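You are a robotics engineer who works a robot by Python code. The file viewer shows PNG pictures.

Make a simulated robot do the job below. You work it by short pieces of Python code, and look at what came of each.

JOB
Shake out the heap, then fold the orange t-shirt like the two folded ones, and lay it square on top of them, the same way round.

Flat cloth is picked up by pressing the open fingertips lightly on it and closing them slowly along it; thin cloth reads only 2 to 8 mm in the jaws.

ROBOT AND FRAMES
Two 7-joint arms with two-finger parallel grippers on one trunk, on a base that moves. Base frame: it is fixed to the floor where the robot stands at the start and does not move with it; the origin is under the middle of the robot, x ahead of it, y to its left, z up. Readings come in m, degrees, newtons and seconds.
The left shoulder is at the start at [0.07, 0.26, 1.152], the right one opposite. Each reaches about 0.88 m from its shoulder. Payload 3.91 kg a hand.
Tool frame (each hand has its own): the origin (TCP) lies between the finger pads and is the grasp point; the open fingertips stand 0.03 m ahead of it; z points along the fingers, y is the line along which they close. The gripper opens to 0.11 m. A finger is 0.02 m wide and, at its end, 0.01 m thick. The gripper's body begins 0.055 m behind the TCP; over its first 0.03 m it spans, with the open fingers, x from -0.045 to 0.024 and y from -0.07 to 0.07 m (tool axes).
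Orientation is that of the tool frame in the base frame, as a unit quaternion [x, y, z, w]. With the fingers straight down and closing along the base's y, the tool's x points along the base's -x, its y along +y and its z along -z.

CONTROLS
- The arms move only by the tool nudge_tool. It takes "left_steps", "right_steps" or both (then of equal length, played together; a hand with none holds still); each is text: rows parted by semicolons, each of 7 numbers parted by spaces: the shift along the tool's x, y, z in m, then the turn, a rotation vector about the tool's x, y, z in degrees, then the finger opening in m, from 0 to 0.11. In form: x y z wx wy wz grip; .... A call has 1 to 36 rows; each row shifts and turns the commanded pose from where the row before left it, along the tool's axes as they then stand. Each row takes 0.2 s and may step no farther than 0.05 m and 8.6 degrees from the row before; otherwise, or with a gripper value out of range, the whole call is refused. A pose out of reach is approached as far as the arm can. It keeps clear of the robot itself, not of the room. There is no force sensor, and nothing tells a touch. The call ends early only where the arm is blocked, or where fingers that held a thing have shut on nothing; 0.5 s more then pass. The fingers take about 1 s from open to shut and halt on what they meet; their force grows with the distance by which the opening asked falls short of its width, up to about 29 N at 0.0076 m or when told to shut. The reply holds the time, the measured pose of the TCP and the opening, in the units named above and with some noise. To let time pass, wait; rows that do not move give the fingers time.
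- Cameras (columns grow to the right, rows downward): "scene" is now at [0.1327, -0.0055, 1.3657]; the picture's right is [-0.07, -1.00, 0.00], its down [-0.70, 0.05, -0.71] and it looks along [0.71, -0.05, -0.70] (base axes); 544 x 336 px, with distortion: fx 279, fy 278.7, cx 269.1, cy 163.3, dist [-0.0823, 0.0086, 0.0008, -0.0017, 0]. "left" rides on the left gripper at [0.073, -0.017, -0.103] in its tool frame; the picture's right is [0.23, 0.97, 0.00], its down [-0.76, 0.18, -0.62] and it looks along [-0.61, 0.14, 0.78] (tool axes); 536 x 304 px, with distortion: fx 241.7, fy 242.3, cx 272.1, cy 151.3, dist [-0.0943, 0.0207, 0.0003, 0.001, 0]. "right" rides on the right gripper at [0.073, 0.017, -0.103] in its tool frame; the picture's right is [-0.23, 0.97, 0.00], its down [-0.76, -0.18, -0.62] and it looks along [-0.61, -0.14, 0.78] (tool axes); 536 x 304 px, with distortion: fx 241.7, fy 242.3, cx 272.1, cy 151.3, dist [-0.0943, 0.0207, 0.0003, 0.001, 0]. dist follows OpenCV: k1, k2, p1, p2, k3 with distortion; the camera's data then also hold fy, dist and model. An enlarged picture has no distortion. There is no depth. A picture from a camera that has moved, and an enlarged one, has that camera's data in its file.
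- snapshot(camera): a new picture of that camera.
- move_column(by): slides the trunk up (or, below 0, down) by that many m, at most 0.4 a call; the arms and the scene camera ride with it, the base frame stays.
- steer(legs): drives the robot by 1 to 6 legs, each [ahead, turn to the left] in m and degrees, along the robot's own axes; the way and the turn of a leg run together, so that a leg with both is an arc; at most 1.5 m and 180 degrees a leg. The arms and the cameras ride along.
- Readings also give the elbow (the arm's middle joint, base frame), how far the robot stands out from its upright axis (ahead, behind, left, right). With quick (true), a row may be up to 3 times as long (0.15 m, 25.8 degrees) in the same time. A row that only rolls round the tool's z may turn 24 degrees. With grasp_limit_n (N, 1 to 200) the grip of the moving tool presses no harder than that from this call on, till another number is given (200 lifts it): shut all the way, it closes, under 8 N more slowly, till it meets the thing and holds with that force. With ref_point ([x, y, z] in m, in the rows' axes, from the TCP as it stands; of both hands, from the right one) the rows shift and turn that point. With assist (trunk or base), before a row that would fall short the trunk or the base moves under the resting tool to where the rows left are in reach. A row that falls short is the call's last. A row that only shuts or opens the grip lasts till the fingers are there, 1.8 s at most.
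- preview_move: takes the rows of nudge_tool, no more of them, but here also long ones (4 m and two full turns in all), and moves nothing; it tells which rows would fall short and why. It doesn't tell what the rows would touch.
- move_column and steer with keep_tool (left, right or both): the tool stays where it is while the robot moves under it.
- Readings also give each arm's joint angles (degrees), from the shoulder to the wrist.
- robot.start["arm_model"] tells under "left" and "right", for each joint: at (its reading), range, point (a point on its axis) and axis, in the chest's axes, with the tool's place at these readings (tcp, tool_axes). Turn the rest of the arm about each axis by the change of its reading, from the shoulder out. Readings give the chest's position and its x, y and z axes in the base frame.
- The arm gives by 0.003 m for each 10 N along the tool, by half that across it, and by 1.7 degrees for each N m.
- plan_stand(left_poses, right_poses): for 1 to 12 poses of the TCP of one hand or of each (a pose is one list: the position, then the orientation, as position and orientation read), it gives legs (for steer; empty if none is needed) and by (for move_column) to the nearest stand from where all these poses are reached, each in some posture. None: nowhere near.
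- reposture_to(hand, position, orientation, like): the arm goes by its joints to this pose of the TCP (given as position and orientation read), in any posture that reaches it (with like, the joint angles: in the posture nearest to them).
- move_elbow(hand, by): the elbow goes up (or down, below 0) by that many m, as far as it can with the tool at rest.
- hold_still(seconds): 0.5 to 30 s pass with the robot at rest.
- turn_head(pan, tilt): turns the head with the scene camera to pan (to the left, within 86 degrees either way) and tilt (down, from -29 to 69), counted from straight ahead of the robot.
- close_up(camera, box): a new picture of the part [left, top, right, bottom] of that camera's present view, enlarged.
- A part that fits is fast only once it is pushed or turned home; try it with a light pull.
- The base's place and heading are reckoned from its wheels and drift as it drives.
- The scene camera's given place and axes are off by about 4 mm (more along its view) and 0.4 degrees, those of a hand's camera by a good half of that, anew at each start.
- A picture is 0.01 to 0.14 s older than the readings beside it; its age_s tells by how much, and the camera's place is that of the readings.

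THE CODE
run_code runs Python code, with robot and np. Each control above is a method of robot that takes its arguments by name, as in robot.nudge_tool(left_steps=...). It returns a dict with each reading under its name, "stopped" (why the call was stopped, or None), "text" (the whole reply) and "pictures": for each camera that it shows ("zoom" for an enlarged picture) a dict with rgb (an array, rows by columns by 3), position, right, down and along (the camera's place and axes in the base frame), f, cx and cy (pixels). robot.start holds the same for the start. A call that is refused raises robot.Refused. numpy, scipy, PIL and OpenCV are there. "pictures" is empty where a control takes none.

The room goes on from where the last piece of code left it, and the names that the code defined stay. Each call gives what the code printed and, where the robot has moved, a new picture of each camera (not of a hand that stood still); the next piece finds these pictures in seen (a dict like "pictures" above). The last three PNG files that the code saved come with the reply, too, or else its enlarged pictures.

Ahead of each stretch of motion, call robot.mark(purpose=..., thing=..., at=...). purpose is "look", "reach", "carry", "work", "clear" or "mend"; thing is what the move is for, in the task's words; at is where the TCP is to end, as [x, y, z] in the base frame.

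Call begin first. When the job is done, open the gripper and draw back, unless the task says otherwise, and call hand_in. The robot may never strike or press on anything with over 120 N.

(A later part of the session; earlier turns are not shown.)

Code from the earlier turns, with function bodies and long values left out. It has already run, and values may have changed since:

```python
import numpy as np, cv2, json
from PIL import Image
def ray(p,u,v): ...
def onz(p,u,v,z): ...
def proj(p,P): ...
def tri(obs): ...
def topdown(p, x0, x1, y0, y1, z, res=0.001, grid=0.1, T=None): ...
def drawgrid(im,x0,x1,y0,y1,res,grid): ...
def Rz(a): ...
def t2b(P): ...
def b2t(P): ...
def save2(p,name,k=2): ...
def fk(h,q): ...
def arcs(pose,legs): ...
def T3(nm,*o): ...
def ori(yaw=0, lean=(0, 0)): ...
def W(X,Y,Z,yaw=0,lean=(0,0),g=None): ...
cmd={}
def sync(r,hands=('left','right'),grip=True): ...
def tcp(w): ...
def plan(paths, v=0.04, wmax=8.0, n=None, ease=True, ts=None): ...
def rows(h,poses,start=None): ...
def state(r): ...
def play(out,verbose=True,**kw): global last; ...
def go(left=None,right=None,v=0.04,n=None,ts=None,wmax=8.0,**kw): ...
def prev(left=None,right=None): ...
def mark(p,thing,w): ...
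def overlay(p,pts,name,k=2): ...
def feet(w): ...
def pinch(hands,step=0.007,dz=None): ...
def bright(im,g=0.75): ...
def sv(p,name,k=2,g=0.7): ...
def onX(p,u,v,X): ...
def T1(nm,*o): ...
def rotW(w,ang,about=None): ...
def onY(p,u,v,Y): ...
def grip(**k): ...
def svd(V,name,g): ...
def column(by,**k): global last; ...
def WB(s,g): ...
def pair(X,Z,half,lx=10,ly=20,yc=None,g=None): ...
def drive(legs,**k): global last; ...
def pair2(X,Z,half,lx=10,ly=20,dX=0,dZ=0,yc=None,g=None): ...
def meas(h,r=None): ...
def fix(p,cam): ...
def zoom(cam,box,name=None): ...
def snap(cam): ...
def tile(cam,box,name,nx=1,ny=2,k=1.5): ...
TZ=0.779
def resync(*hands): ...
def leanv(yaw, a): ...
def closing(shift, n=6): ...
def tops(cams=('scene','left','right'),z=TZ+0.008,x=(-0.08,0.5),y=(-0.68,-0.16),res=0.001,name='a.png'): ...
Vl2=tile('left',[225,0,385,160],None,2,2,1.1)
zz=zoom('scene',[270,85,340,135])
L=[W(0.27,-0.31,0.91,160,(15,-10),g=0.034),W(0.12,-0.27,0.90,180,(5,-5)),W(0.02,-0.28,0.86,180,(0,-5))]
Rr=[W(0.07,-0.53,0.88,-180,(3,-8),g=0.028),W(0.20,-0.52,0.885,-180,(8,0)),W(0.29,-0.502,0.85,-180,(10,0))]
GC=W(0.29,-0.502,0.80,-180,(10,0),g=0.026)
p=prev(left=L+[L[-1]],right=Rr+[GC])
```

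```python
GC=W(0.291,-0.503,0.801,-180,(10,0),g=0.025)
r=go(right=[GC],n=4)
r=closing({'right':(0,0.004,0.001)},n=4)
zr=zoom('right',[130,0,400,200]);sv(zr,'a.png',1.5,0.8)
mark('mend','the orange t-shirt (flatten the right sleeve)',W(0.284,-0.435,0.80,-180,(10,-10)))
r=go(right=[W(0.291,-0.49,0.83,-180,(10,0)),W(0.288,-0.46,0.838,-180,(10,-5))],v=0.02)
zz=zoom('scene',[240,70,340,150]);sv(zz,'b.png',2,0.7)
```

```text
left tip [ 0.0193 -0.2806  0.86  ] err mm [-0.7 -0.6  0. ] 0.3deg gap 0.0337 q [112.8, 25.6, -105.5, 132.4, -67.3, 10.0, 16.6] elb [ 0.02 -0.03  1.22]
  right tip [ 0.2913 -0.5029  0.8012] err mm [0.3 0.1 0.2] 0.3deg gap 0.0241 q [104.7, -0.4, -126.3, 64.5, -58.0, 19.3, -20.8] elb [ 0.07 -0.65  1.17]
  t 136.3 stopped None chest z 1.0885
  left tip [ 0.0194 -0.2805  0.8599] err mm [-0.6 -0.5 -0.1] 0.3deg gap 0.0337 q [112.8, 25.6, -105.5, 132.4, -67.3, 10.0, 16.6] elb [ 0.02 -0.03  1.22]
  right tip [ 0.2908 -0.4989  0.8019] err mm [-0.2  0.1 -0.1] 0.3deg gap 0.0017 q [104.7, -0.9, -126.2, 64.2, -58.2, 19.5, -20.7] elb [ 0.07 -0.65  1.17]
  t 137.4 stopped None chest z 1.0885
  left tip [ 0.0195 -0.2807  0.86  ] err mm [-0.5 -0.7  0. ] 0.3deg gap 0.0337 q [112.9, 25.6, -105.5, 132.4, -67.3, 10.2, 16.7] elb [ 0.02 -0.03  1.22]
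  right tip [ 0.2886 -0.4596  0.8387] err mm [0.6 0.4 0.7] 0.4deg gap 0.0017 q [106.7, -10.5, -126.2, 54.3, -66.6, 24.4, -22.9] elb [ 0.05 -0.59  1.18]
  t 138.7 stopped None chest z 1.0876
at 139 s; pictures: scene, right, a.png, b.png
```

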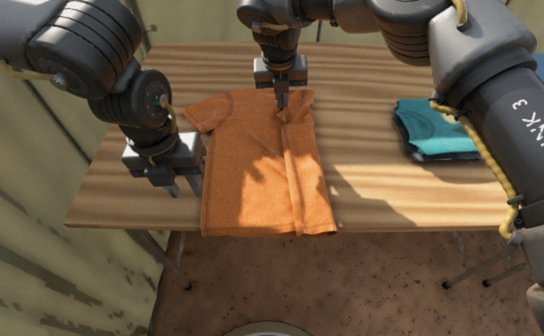

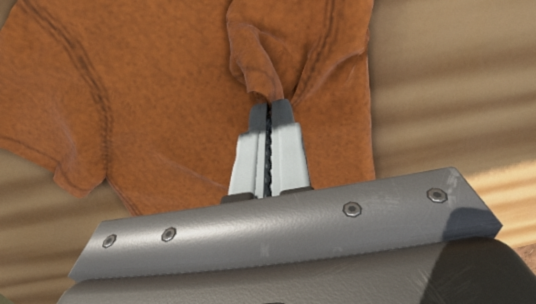

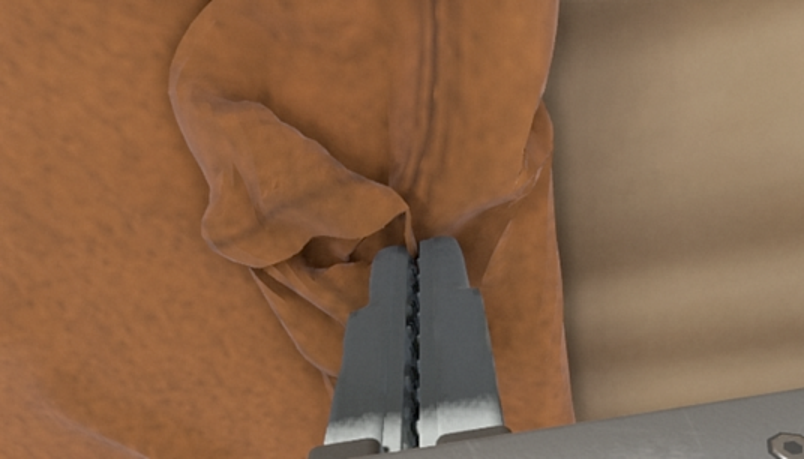

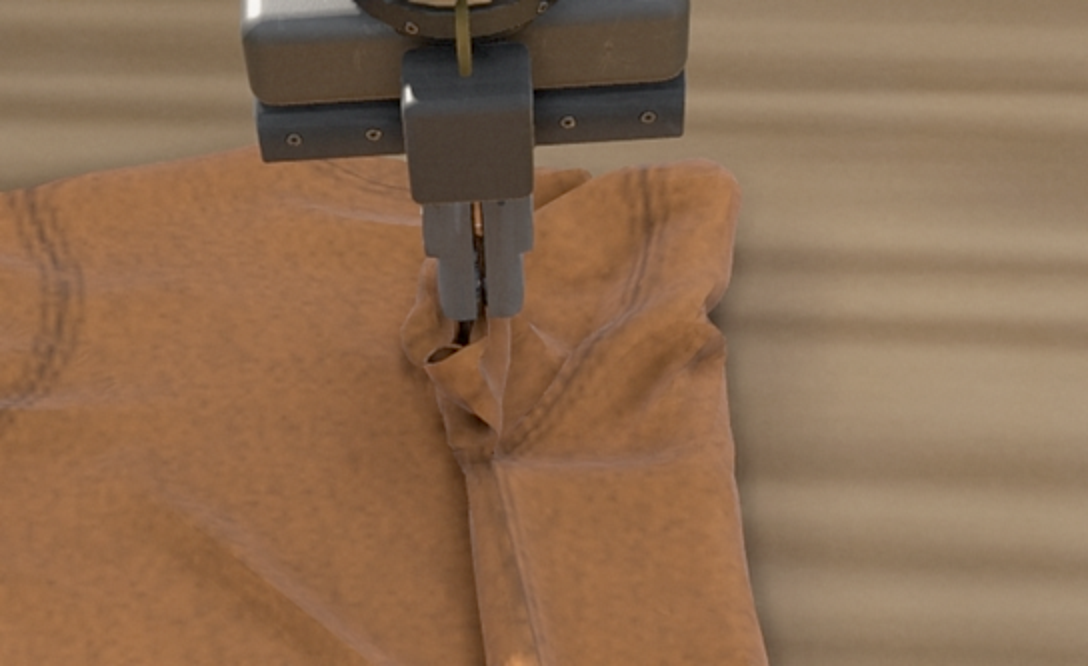

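```python
r=go(right=[W(0.283,-0.432,0.822,-180,(12,-6)),W(0.279,-0.417,0.799,-180,(12,-8))],v=0.018)
mark('clear','the orange t-shirt',W(0.28,-0.40,0.85,-180,(12,0)))
r=go(right=[W(0.279,-0.413,0.803,-180,(12,-8),g=0.022),W(0.28,-0.40,0.85,-180,(14,0),g=0.03)],ts=[2,3],n=5)
zr=zoom('right',[130,0,460,200]);sv(zr,'a.png',2,0.8)
Vs=tile('scene',[160,65,385,250],'b.png',2,3,1.0)
Image.fromarray(bright(topdown(Vs,-0.08,0.5,-0.65,-0.12,TZ+0.006,0.0007,grid=0.05,T=t2b))).save('c.png')
```

```text
left tip [ 0.0194 -0.2804  0.8599] err mm [-0.6 -0.4 -0.1] 0.3deg gap 0.0337 q [112.9, 25.6, -105.5, 132.4, -67.3, 10.2, 16.6] elb [ 0.02 -0.03  1.22]
  right tip [ 0.2791 -0.4165  0.7993] err mm [0.1 0.5 0.3] 0.3deg gap 0.0017 q [101.6, -19.3, -129.8, 46.3, -67.1, 23.5, -20.7] elb [ 0.04 -0.53  1.14]
  t 140.0 stopped None chest z 1.0876
  left tip [ 0.0195 -0.2806  0.8599] err mm [-0.5 -0.6 -0.1] 0.3deg gap 0.0337 q [112.9, 25.6, -105.5, 132.4, -67.3, 10.2, 16.6] elb [ 0.02 -0.03  1.22]
  right tip [ 0.2803 -0.4     0.8502] err mm [0.3 0.  0.2] 0.4deg gap 0.0312 q [107.1, -12.2, -120.4, 56.6, -64.8, 19.2, -17.2] elb [ 0.05 -0.58  1.18]
  t 141.8 stopped None chest z 1.0876
at 142 s; pictures: scene, right, a.png, b.png, c.png
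```

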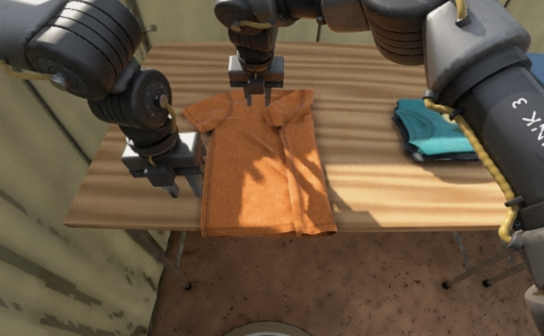

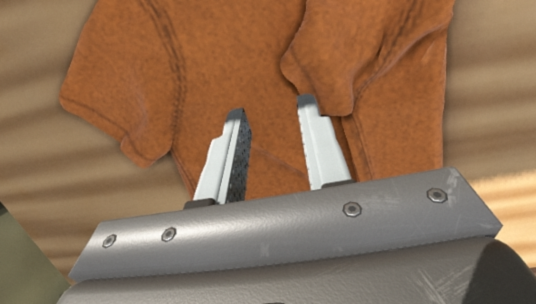

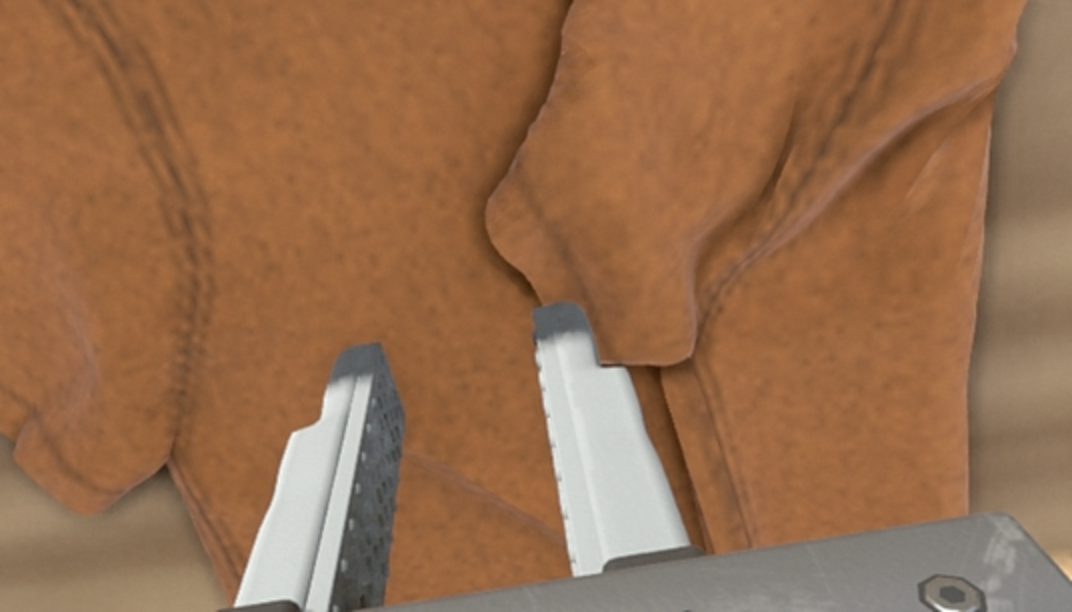

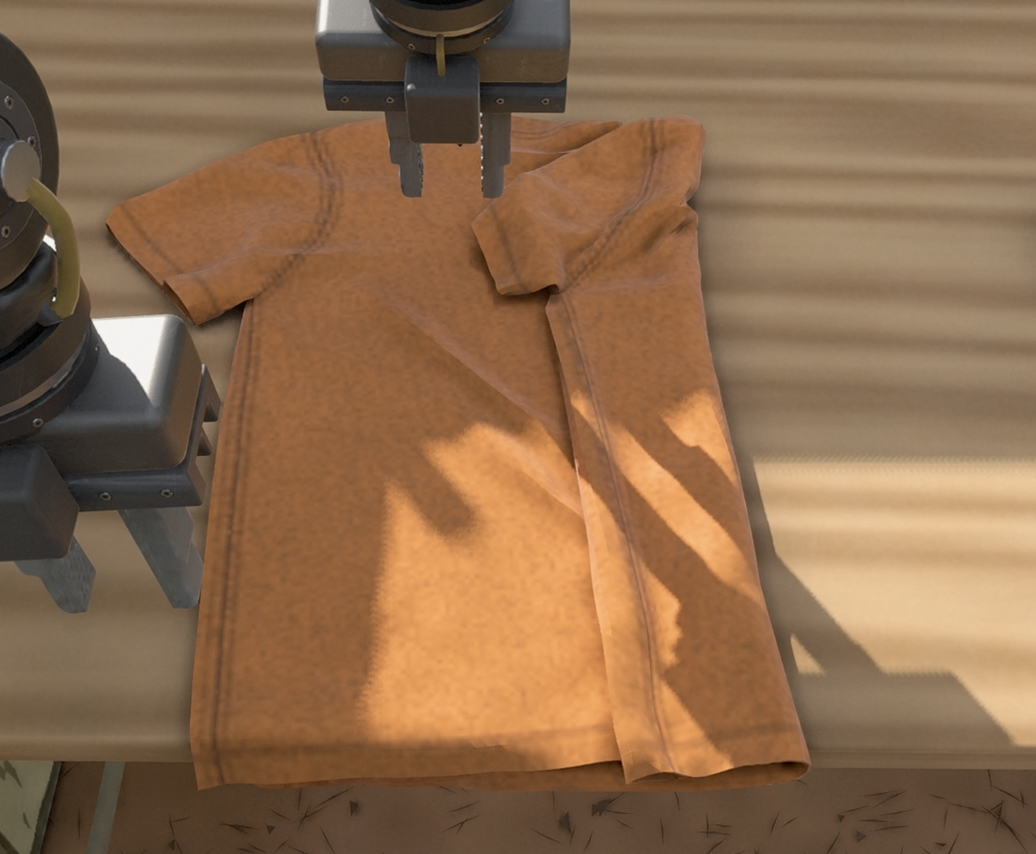

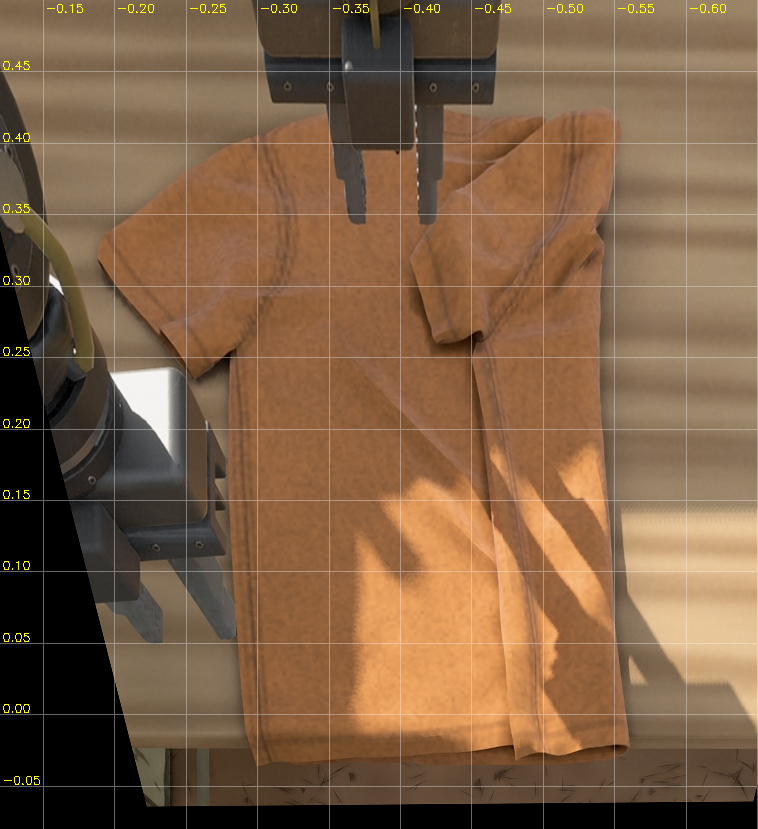

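```python
zr=zoom('right',[40,50,210,180]);sv(zr,'a.png',2,0.8)
zl=zoom('left',[200,0,380,130])
print('cuff top',b2t(onz(Vs,107,226,0.783)),'cuff low',b2t(onz(Vs,198,324,0.784)),'edge',b2t(onz(Vs,193,690,0.783)),b2t(onz(snap('left'),281,45,0.783)))
cd=np.array([0.78,0.63]);cn=np.array([-0.63,0.78])
c0=b2t(onz(Vs,107,226,0.783))[:2]-0.03*cd
gS=0.036
cS=c0-0.022*cn+gS/2*cn
GS=W(cS[0]+0.004*cd[0],cS[1]+0.004*cd[1],0.7855,-141,leanv(-141,38),g=gS)
GH=W(0.016,-0.295,0.7805,180,(0,-5),g=0.034)
print(cS)
Rf=[W(0.312,-0.235,0.835,-150,leanv(-150,36)),W(0.31,-0.35,0.895,-180,leanv(-180,25)),W(0.308,-0.475,0.81,-215,leanv(-215,18))]
Lf=[W(0.016,-0.315,0.803,180,(0,-3)),W(0.016,-0.368,0.83,180,(0,10)),W(0.016,-0.421,0.795,180,(0,26))]
p=prev(left=[GH]+Lf,right=[GS]+Rf)
def up(w,dz,back=0): return dict(w,tip=w['tip']+np.array([0,0,dz])-back*w['R'][:,2])
if 'every row' in p['text']:
    resync('left','right')
    mark('reach','the orange t-shirt (left sleeve and hem corner)',GS)
    r=go(left=[up(GH,0.04)],right=[up(GS,0.03,0.015)],v=0.04)
    zr=zoom('right',[160,20,390,190]);overlay(zr,feet(GS),'a.png')
    zl=zoom('left',[160,20,390,190]);overlay(zl,feet(GH),'b.png')
```

```text
cuff top [ 0.3179 -0.189   0.783 ] cuff low [ 0.2365 -0.2565  0.784 ] edge [ 0.0115 -0.2894  0.783 ] [ 0.04   -0.2891  0.783 ]
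[ 0.297 -0.211]
left hand would fall short: row 4 (row 4: the arm would meet the other arm; short by 0.024 m and 5.0 degrees; another posture of the arm reaches the last pose; with assist the robot looks for a place from which the rows are in reach)
at 142 s; pictures: scene, a.png
```

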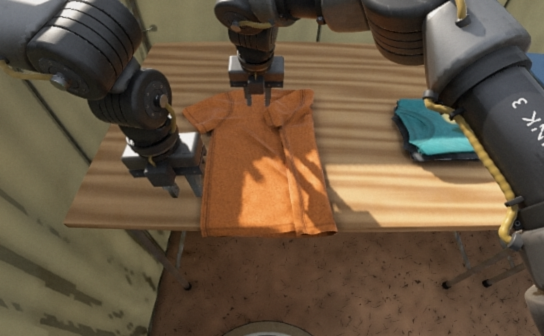

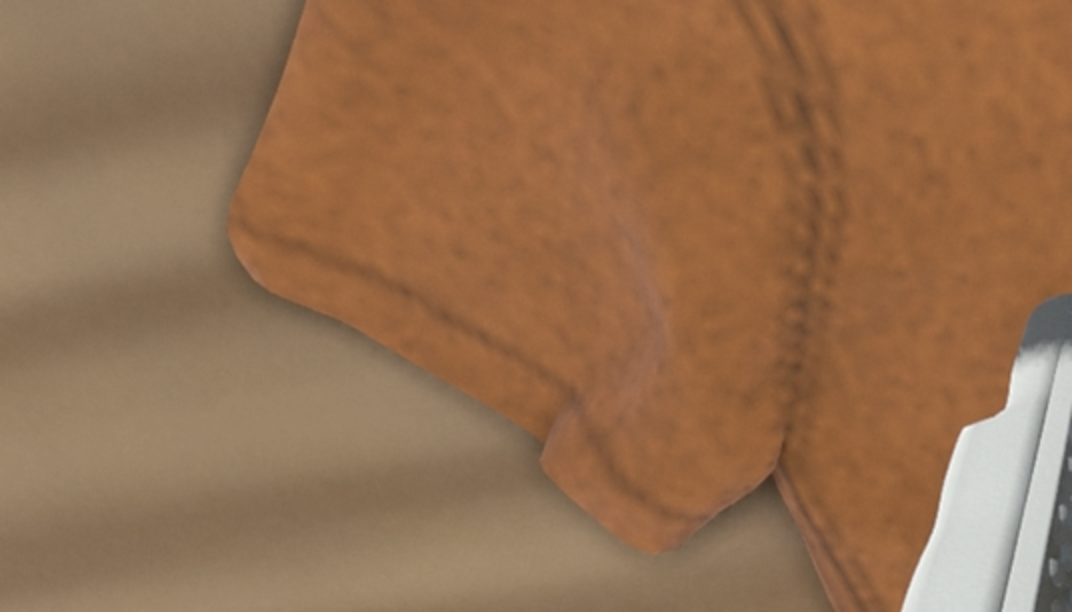

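```python
lnS=tuple(32*cd-6*cn)
GS=W(cS[0]+0.004*cd[0],cS[1]+0.004*cd[1],0.7845,-141,lnS,g=gS)
Rf=[W(0.312,-0.235,0.835,-150,(27,18)),W(0.31,-0.35,0.895,-180,(20,18)),W(0.308,-0.475,0.81,-215,(15,20))]
Lf=[W(0.016,-0.315,0.803,180,(0,-3)),W(0.016,-0.368,0.83,180,(0,8)),W(0.016,-0.421,0.795,180,(0,20))]
p=prev(left=[GH]+Lf,right=[GS]+Rf)
if 'every row' in p['text']:
    resync('left','right')
    mark('reach','the orange t-shirt (left sleeve and hem corner)',GS)
    r=go(left=[up(GH,0.04)],right=[up(GS,0.03,0.015)],v=0.04)
    zr=zoom('right',[160,20,390,190]);overlay(zr,feet(GS),'a.png')
    zl=zoom('left',[160,20,390,190]);overlay(zl,feet(GH),'b.png')
```

```text
left hand would fall short: row 4 (row 4: the arm would meet the other arm; short by 0.032 m and 6.0 degrees; another posture of the arm reaches the last pose; with assist the robot looks for a place from which the rows are in reach)
right hand would fall short: row 1, 2, 4 (row 1: joint 2 at its end (1 is at the shoulder); short by 0.031 m and 7.0 degrees; another posture of the arm reaches the last pose; with assist the robot looks for a place from which the rows are in reach)
at 142 s; pictures: scene
```

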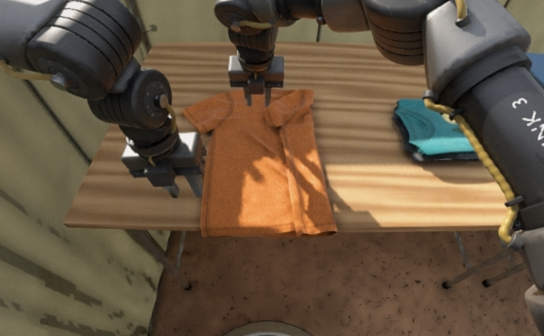

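```python
yS=-131;cd2=np.array([np.cos(np.radians(49)),np.sin(np.radians(49))]);cn2=np.array([-cd2[1],cd2[0]])
lnS=tuple(38*cd2-5*cn2)
cS=c0-0.023*cn2+gS/2*cn2
GS=W(cS[0]+0.004*cd2[0],cS[1]+0.004*cd2[1],0.7845,yS,lnS,g=gS)
Rf=[W(0.312,-0.235,0.835,-140,(27,26)),W(0.31,-0.35,0.895,-175,(20,18)),W(0.308,-0.475,0.81,-210,(15,15))]
p=prev(left=[GH]+Lf,right=[GS]+Rf)
p2=prev(left=[GH]+Lf[:2],right=[GS]+Rf[:2])
if 'every row' in p2['text']:
    resync('left','right')
    mark('reach','the orange t-shirt (left sleeve and hem corner)',GS)
    r=go(left=[up(GH,0.04)],right=[up(GS,0.03,0.015)],v=0.04)
    zr=zoom('right',[160,20,390,190]);overlay(zr,feet(GS),'a.png')
    zl=zoom('left',[160,20,390,190]);overlay(zl,feet(GH),'b.png')
```

```text
every row is in reach
every row is in reach
  left tip [ 0.0152 -0.2947  0.8206] err mm [-0.8  0.3  0.1] 0.2deg gap 0.0337 q [107.4, 22.3, -107.3, 131.4, -66.8, 3.7, 17.3] elb [ 0.04 -0.05  1.19]
  right tip [ 0.2935 -0.2143  0.8265] err mm [-0.4 -0.1  0.3] 0.4deg gap 0.0342 q [99.4, -20.0, -120.9, 53.9, -36.4, 1.6, -54.3] elb [ 0.04 -0.53  1.13]
  t 143.9 stopped None chest z 1.0877
at 144 s; pictures: scene, right, left, a.png, b.png
```

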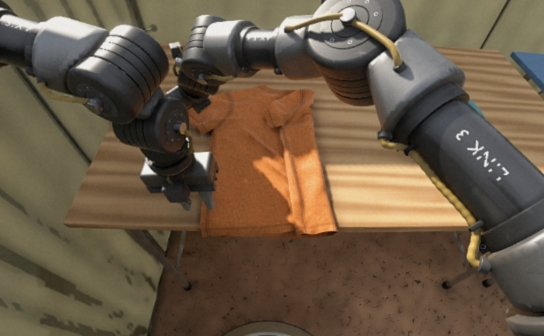

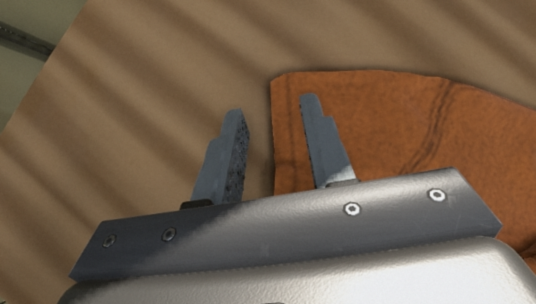

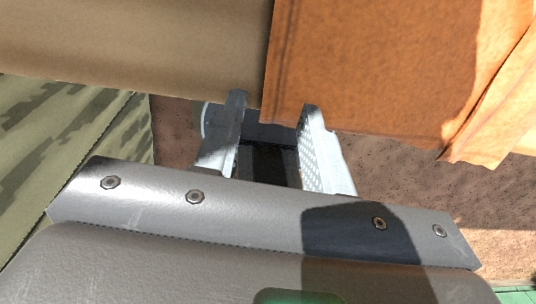

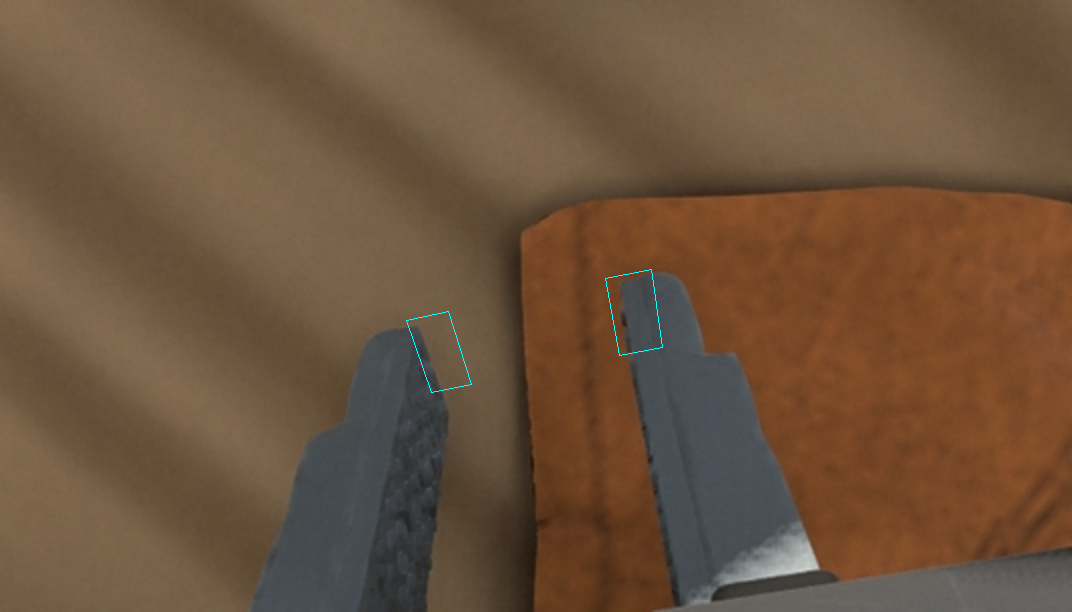

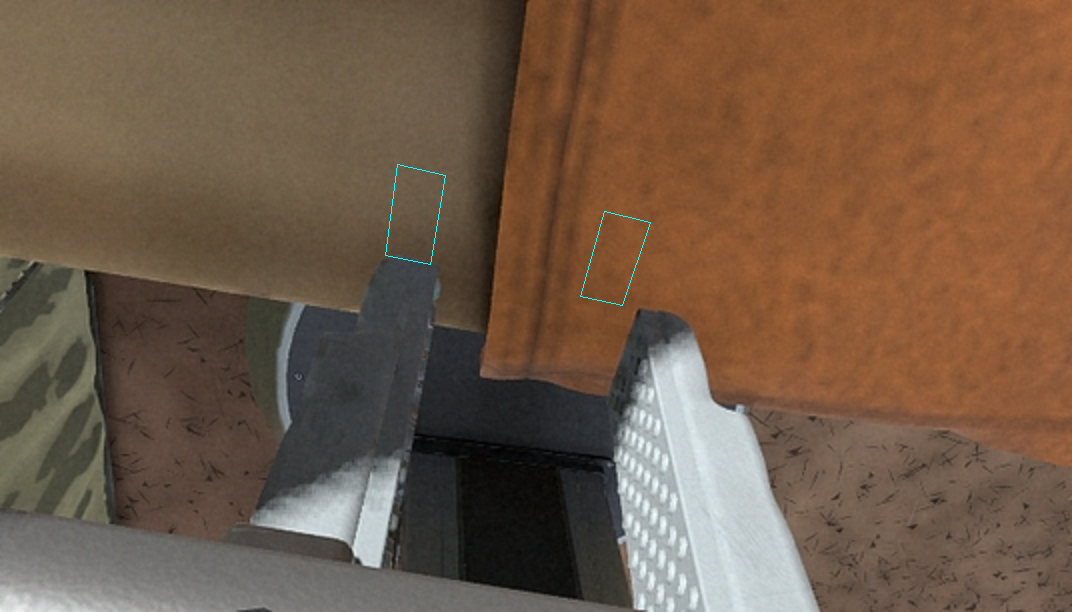

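```python
r=go(left=[GH],right=[GS],n=4)
dzR=(meas('right')['tip']-cmd['right']['tip'])[2];dzL=(meas('left')['tip']-cmd['left']['tip'])[2]
print(dzL,dzR)
r=closing({'left':(0,-0.013,max(-0.001,dzL-0.0008)),'right':(-0.014*cn2[0],-0.014*cn2[1],max(-0.0015,dzR-0.0010))})
zr=zoom('right',[160,20,390,190]);sv(zr,'a.png',2,0.8)
zl=zoom('left',[160,20,390,190]);sv(zl,'b.png',2,0.8)
```

```text
left tip [ 0.0154 -0.2954  0.7824] err mm [-0.6 -0.4  1.9] 0.3deg gap 0.0337 q [101.9, 21.4, -109.9, 129.4, -66.4, -2.4, 15.1] elb [ 0.05 -0.05  1.15]
  right tip [ 0.2992 -0.2087  0.7879] err mm [-1.6 -0.6  3.4] 0.4deg gap 0.0341 q [92.2, -21.8, -119.7, 45.9, -36.1, 0.6, -60.9] elb [ 0.04 -0.52  1.09]
  t 145.1 stopped None chest z 1.0896
0.0019119947475565446 0.0034440124214399903
  left tip [ 0.0154 -0.3083  0.7826] err mm [-0.6 -0.3  1. ] 0.2deg gap 0.0023 q [102.9, 19.1, -110.1, 128.8, -65.4, -1.7, 16.9] elb [ 0.05 -0.07  1.16]
  right tip [ 0.3103 -0.2171  0.7881] err mm [-1.1  0.2  1.2] 0.4deg gap 0.0022 q [92.4, -20.8, -119.8, 45.3, -35.5, 1.5, -61.8] elb [ 0.04 -0.52  1.08]
  t 146.7 stopped None chest z 1.0863
at 147 s; pictures: scene, right, left, a.png, b.png
```

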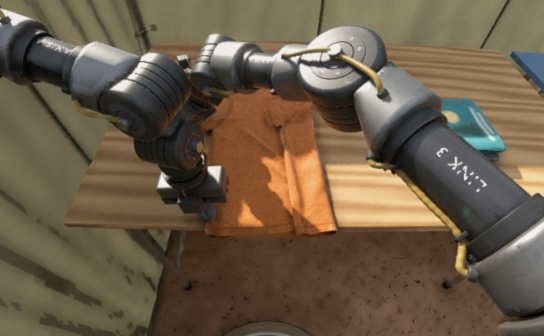

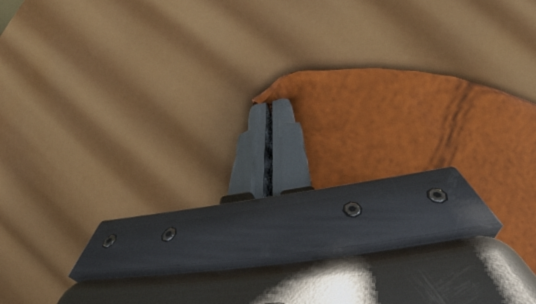

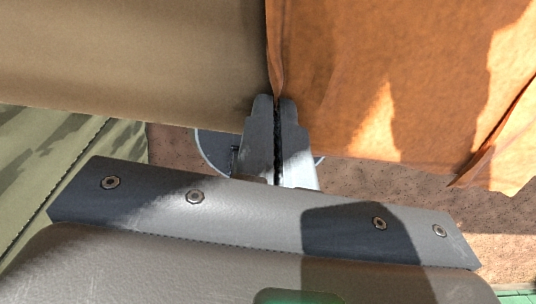

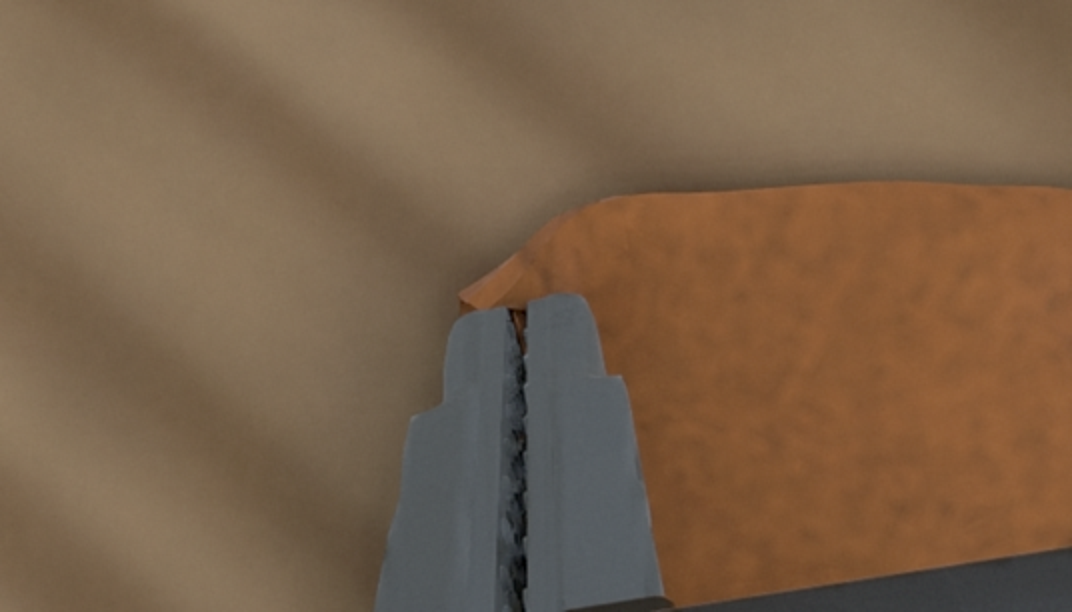

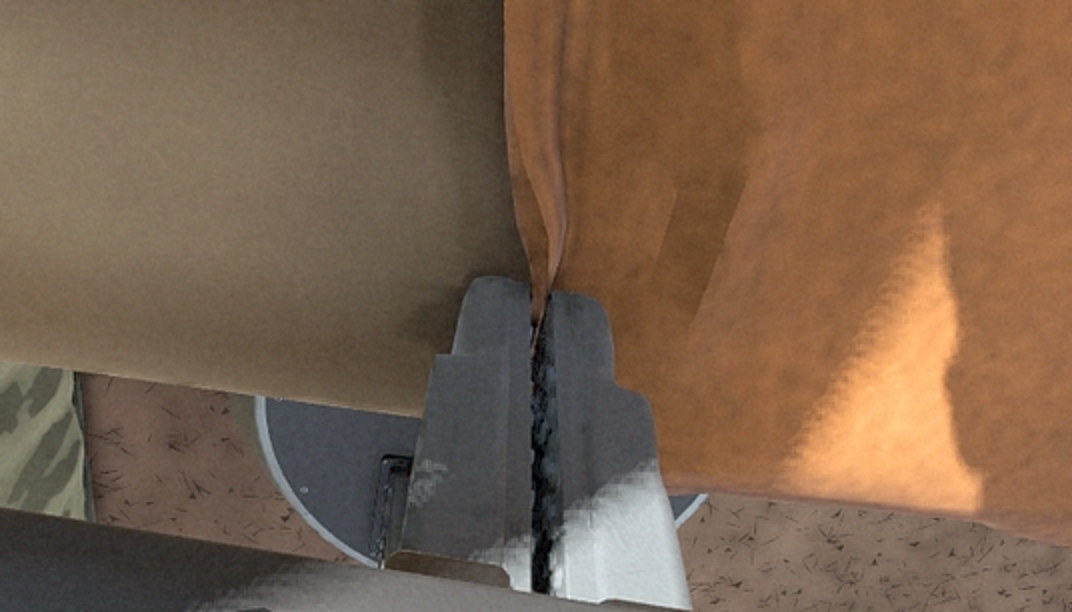

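```python
Rf=[W(0.311,-0.237,0.828,-138,(27,26)),W(0.31,-0.29,0.872,-155,(24,22)),W(0.309,-0.352,0.886,-175,(20,18)),W(0.308,-0.42,0.866,-195,(17,16)),W(0.307,-0.456,0.833,-206,(15,15)),W(0.307,-0.466,0.812,-210,(15,15))]
Lf=[W(0.015,-0.317,0.80,180,(0,-3)),W(0.015,-0.339,0.819,180,(0,2)),W(0.015,-0.366,0.826,180,(0,8)),W(0.015,-0.393,0.819,180,(0,14)),W(0.015,-0.409,0.806,180,(0,19)),W(0.015,-0.415,0.796,180,(0,22))]
p=prev(left=Lf,right=Rf)
if 'every row' in p['text']:
    mark('work','the orange t-shirt (fold the left side in)',Rf[-1])
    r=go(left=Lf,right=Rf,v=0.024)
    tops()
```

```text
every row is in reach
  left tip [ 0.0142 -0.4159  0.7963] err mm [-0.8 -0.9  0.3] 0.2deg gap 0.0023 q [112.3, -21.1, -118.5, 99.9, -71.4, 24.6, 23.0] elb [ 0.02 -0.32  1.2 ]
  right tip [ 0.3079 -0.4661  0.8124] err mm [ 0.9 -0.1  0.4] 0.3deg gap 0.002 q [92.6, 9.6, -95.7, 64.7, -65.5, 0.5, -3.8] elb [ 0.07 -0.71  1.1 ]
  t 150.5 stopped None chest z 1.0884
at 153 s; pictures: scene, right, left, a.png
```

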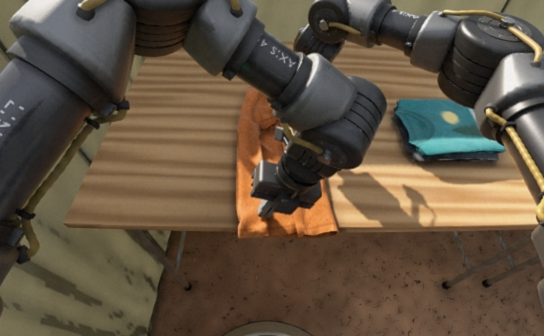

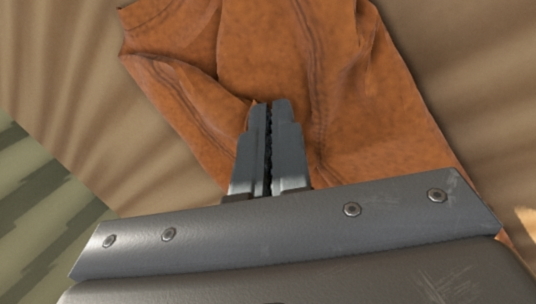

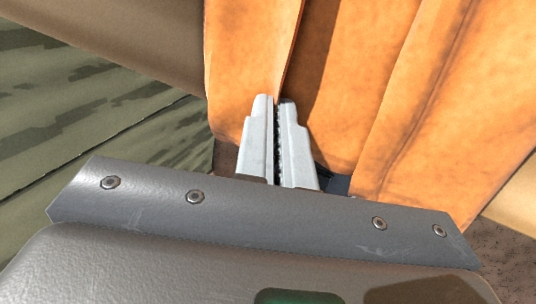

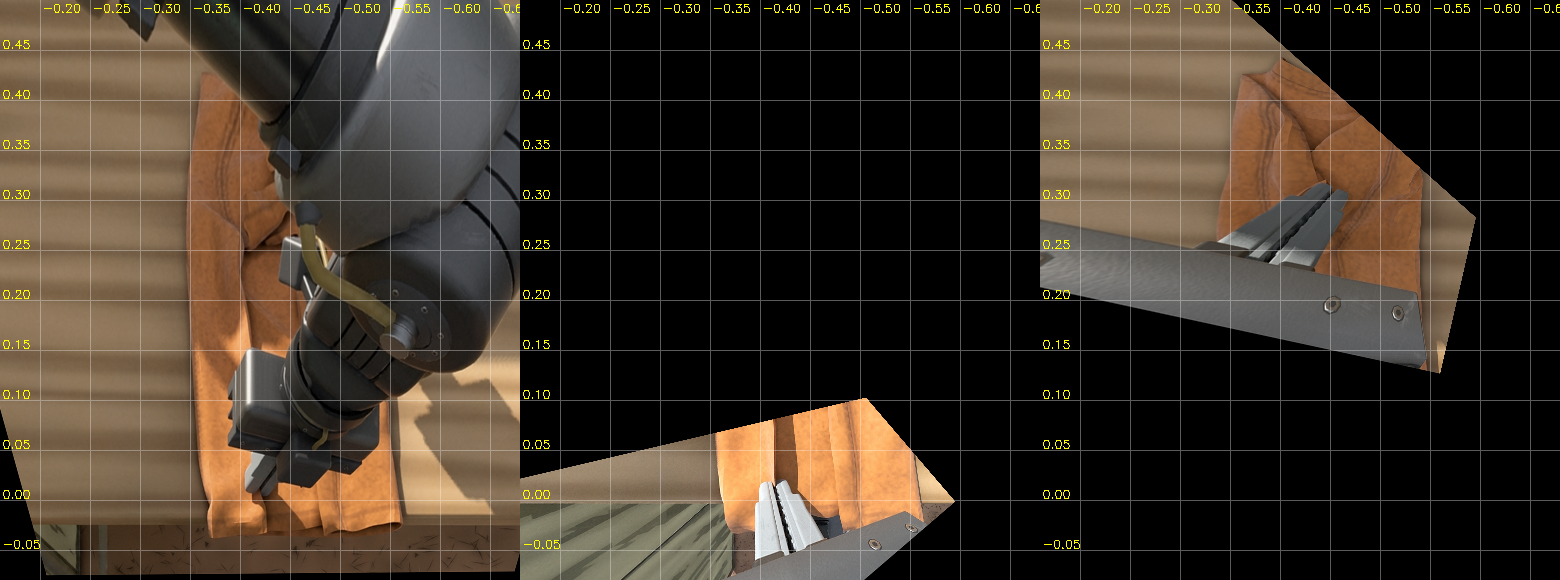

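```python
mark('clear','the orange t-shirt',W(0.31,-0.48,0.85,-210,(15,12)))
r=go(left=[W(0.015,-0.417,0.80,180,(0,22),g=0.026)],right=[W(0.305,-0.469,0.812,-210,(15,15),g=0.026)],n=3)
L=[W(0.015,-0.428,0.84,180,(0,15),g=0.03),W(0.15,-0.35,0.91,180,(10,0),g=0.04),W(0.36,-0.32,0.92,180,(22,-5),g=0.045)]
Rr=[W(0.305,-0.482,0.85,-205,(15,12),g=0.03),W(0.33,-0.54,0.90,-190,(20,8),g=0.04),W(0.36,-0.585,0.92,-180,(22,5),g=0.045)]
p=prev(left=L,right=Rr)
if 'every row' in p['text']:
    mark('reach','the orange t-shirt (shoulder corners)',W(0.40,-0.365,0.785,180,(22,-5)))
    r=go(left=L,right=Rr,v=0.04)
    Vs=tile('scene',[200,65,365,250],'b.png',2,3,1.0)
    tops()
```

```text
left tip [ 0.0147 -0.4172  0.8   ] err mm [-0.3 -0.2  0. ] 0.4deg gap 0.0263 q [112.8, -21.0, -118.2, 99.7, -71.5, 25.1, 22.8] elb [ 0.02 -0.32  1.21]
  right tip [ 0.3058 -0.4687  0.8129] err mm [0.8 0.3 0.9] 0.4deg gap 0.0263 q [92.6, 10.2, -95.5, 65.9, -65.7, 0.2, -3.5] elb [ 0.07 -0.72  1.1 ]
  t 154.2 stopped None chest z 1.0884
every row is in reach
  left tip [ 0.3598 -0.321   0.9196] err mm [-0.2 -1.  -0.4] 0.3deg gap 0.0433 q [113.6, 3.3, -125.7, 60.7, -54.0, 20.6, -26.0] elb [ 0.05 -0.17  1.22]
  right tip [ 0.3615 -0.5845  0.9209] err mm [1.5 0.5 0.9] 0.3deg gap 0.0433 q [107.8, 13.8, -107.9, 61.1, -67.8, 8.4, -39.7] elb [ 0.06 -0.74  1.19]
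  t 157.1 stopped None chest z 1.0874
at 157 s; pictures: scene, right, left, b.png, a.png
```

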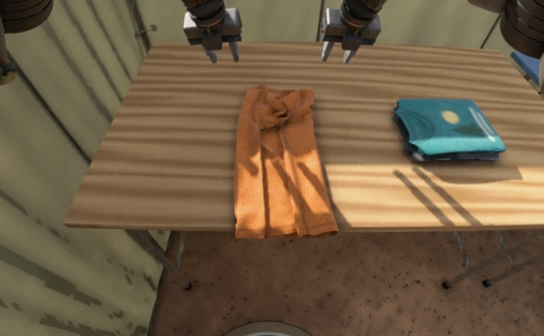

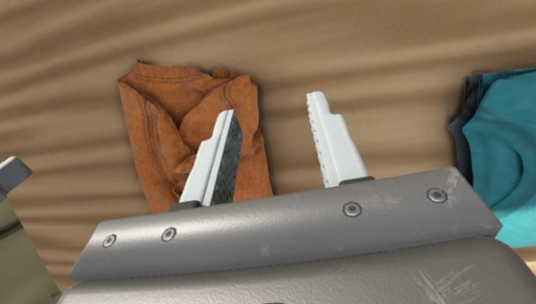

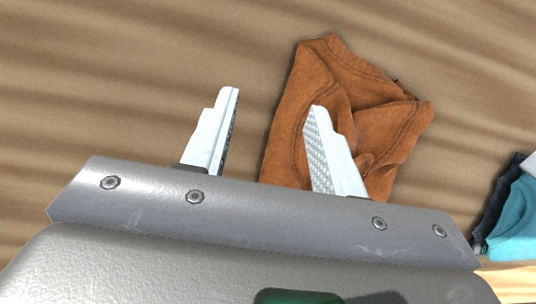

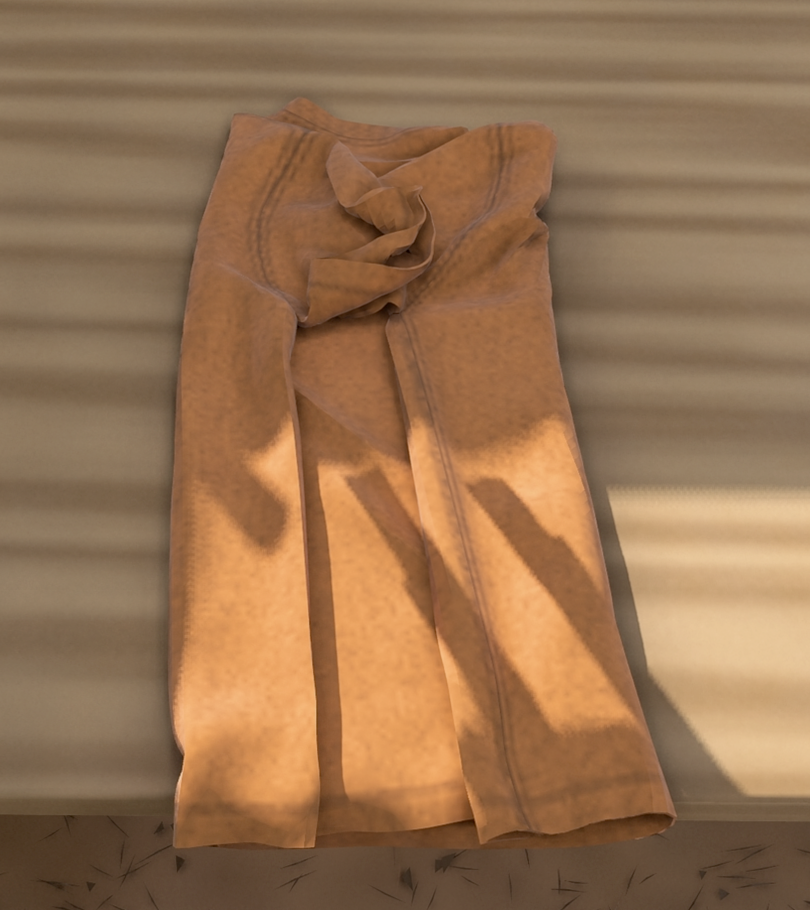

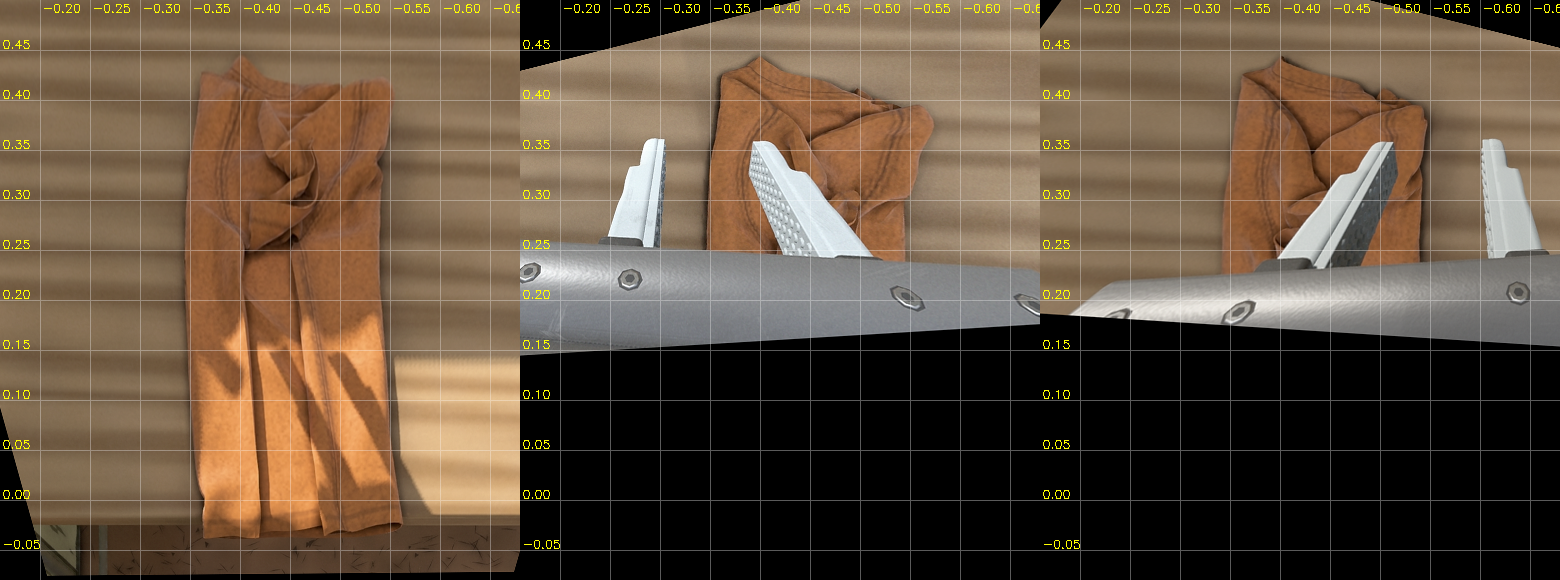

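```python
Vr=tile('right',[105,45,290,215],None,2,2,1.25);svd(Vr,'a.png',0.7)
Vl=tile('left',[255,20,450,205],None,2,2,1.25);svd(Vl,'b.png',0.75)
zz=zoom('scene',[230,75,325,140]);sv(zz,'c.png',2,0.7)
```

```text
at 157 s; pictures: a.png, b.png, c.png
```

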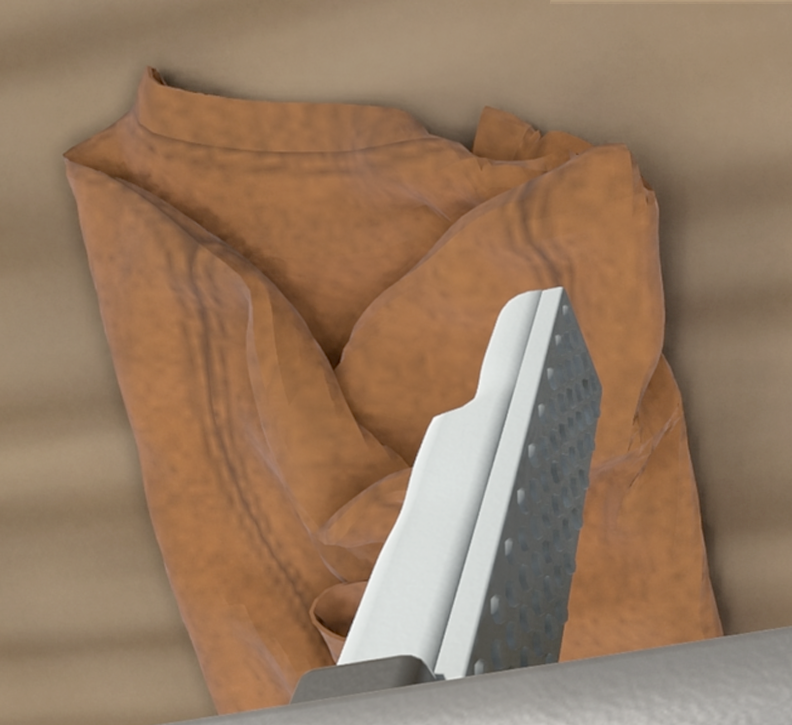

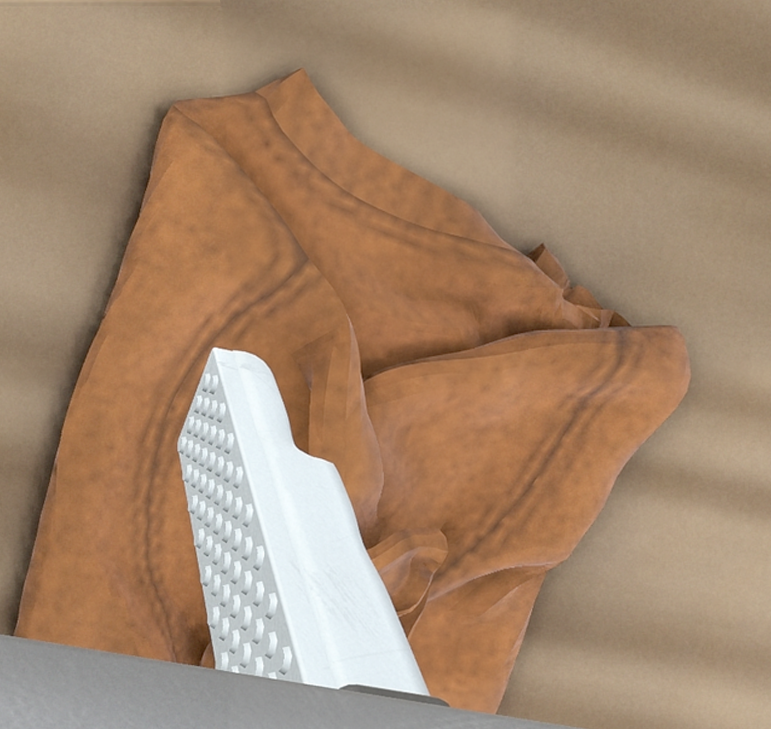

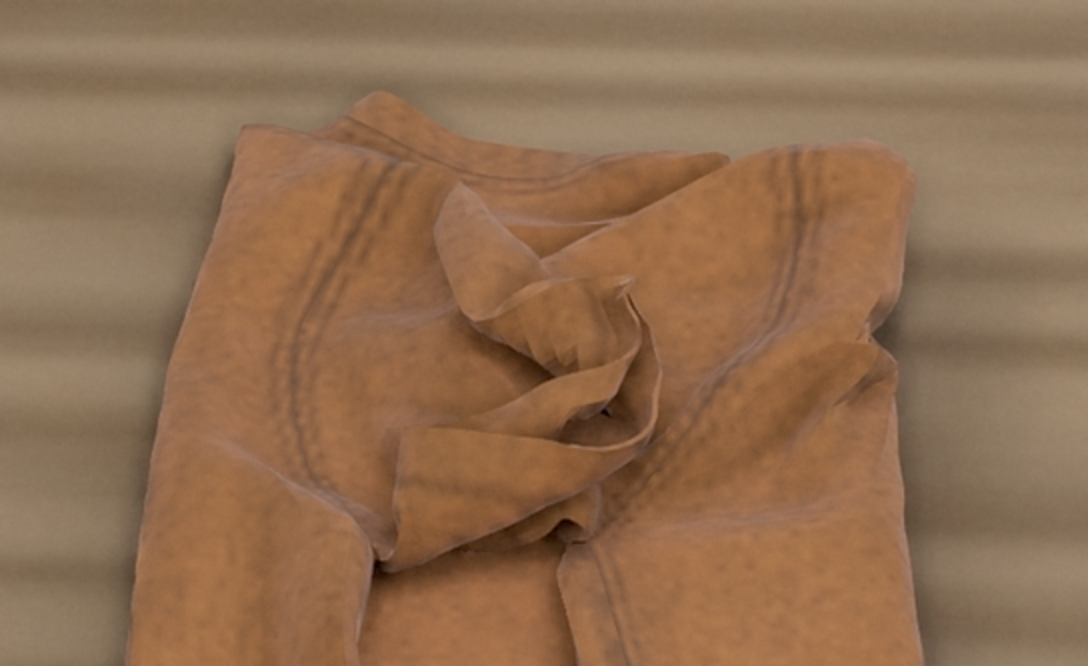

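```python
T1('neckR',(Vr,487,108),(Vl,542,243))
T1('neckR st',(Vr,538,130),(Vl,567,288))
T1('neckL',(Vr,149,67),(Vl,303,69),(zz,378/2,92/2))
T1('cornerL',(Vr,65,155),(Vl,177,101),(zz,243/2,126/2))
T1('cornerR',(Vr,628,146),(Vl,672,327))
T1('TR',(Vr,520,190),(Vl,622,332),(zz,800/2,150/2))
T1('TL',(Vr,215,250),(Vl,305,262),(zz,400/2,162/2))
T1('sleevetop',(Vr,250,275),(Vl,347,325),(zz,458/2,183/2))
T1('cuffcorner',(Vl,443,531),(zz,630/2,280/2))
T1('cufflow',(Vr,315,600),(zz,402/2,432/2))
T1('notch',(Vl,556,566),(zz,870/2,338/2))
T1('roll',(Vr,470,152),(Vl,540,268))
for z in (0.81,0.825): print(z,[b2t(onz(zz,u/2,v/2,z)) for u,v in [(660,390),(605,450),(560,385)]])
```

```text
neckR [ 0.4125 -0.5011  0.7814] [0.0003, 0.0003]
neckR st [ 0.4018 -0.5153  0.7826] [0.0013, 0.0013]
neckL [ 0.4443 -0.4006  0.7861] [0.0003, 0.0002, 0.0004]
cornerL [ 0.4263 -0.3629  0.7877] [0.0007, 0.001, 0.0011]
cornerR [ 0.3936 -0.5452  0.8002] [0.0008, 0.0008]
TR [ 0.3877 -0.5174  0.8106] [0.0014, 0.0013, 0.0014]
TL [ 0.3897 -0.4103  0.8007] [0.0029, 0.0002, 0.0028]
sleevetop [ 0.3768 -0.4257  0.8063] [0.0026, 0.0026, 0.0011]
cuffcorner [ 0.318  -0.4696  0.8219] [0.0006, 0.0006]
cufflow [ 0.2754 -0.4119  0.8073] [0.0007, 0.0007]
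notch [ 0.3089 -0.5298  0.8087] [0.0019, 0.0019]
roll [ 0.4024 -0.4964  0.7908] [0.0017, 0.0017]
0.81 [array([ 0.2892, -0.4764,  0.81  ]), array([ 0.267, -0.462,  0.81 ]), array([ 0.2908, -0.4511,  0.81  ])]
0.825 [array([ 0.2724, -0.475 ,  0.825 ]), array([ 0.2509, -0.4609,  0.825 ]), array([ 0.274 , -0.4504,  0.825 ])]
at 157 s; pictures: none, as the robot has not moved
```

```python
mark('reach','the orange t-shirt (collar end)',W(0.44,-0.585,0.92,-180,(22,5)))
r=drive([[0.085,0.0]])
Vs=tile('scene',[190,75,375,290],None,2,3,1.0)
Image.fromarray(bright(topdown(Vs,-0.08,0.5,-0.65,-0.25,TZ+0.008,0.0007,grid=0.05,T=t2b))).save('a.png')
Vr=tile('right',[90,90,290,235],None,2,2,1.25);svd(Vr,'b.png',0.7)
Vl=tile('left',[255,80,450,220],None,2,2,1.25);svd(Vl,'c.png',0.75)
```

```text
left tip [ 0.4445 -0.3213  0.9211] err mm [0. 0. 0.] 0.0deg gap 0.0433 q [113.6, 3.4, -125.6, 60.9, -54.0, 20.4, -25.9] elb [ 0.13 -0.16  1.22]
  right tip [ 0.445  -0.5843  0.9225] err mm [0. 0. 0.] 0.0deg gap 0.0433 q [107.9, 13.8, -107.9, 61.3, -67.9, 8.3, -39.6] elb [ 0.14 -0.74  1.19]
  t 158.8 stopped None chest z 1.0874
  robot (table frame) [-0.2913 -0.4219] 0.1999999999999993
at 159 s; pictures: scene, right, left, a.png, b.png, c.png
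```

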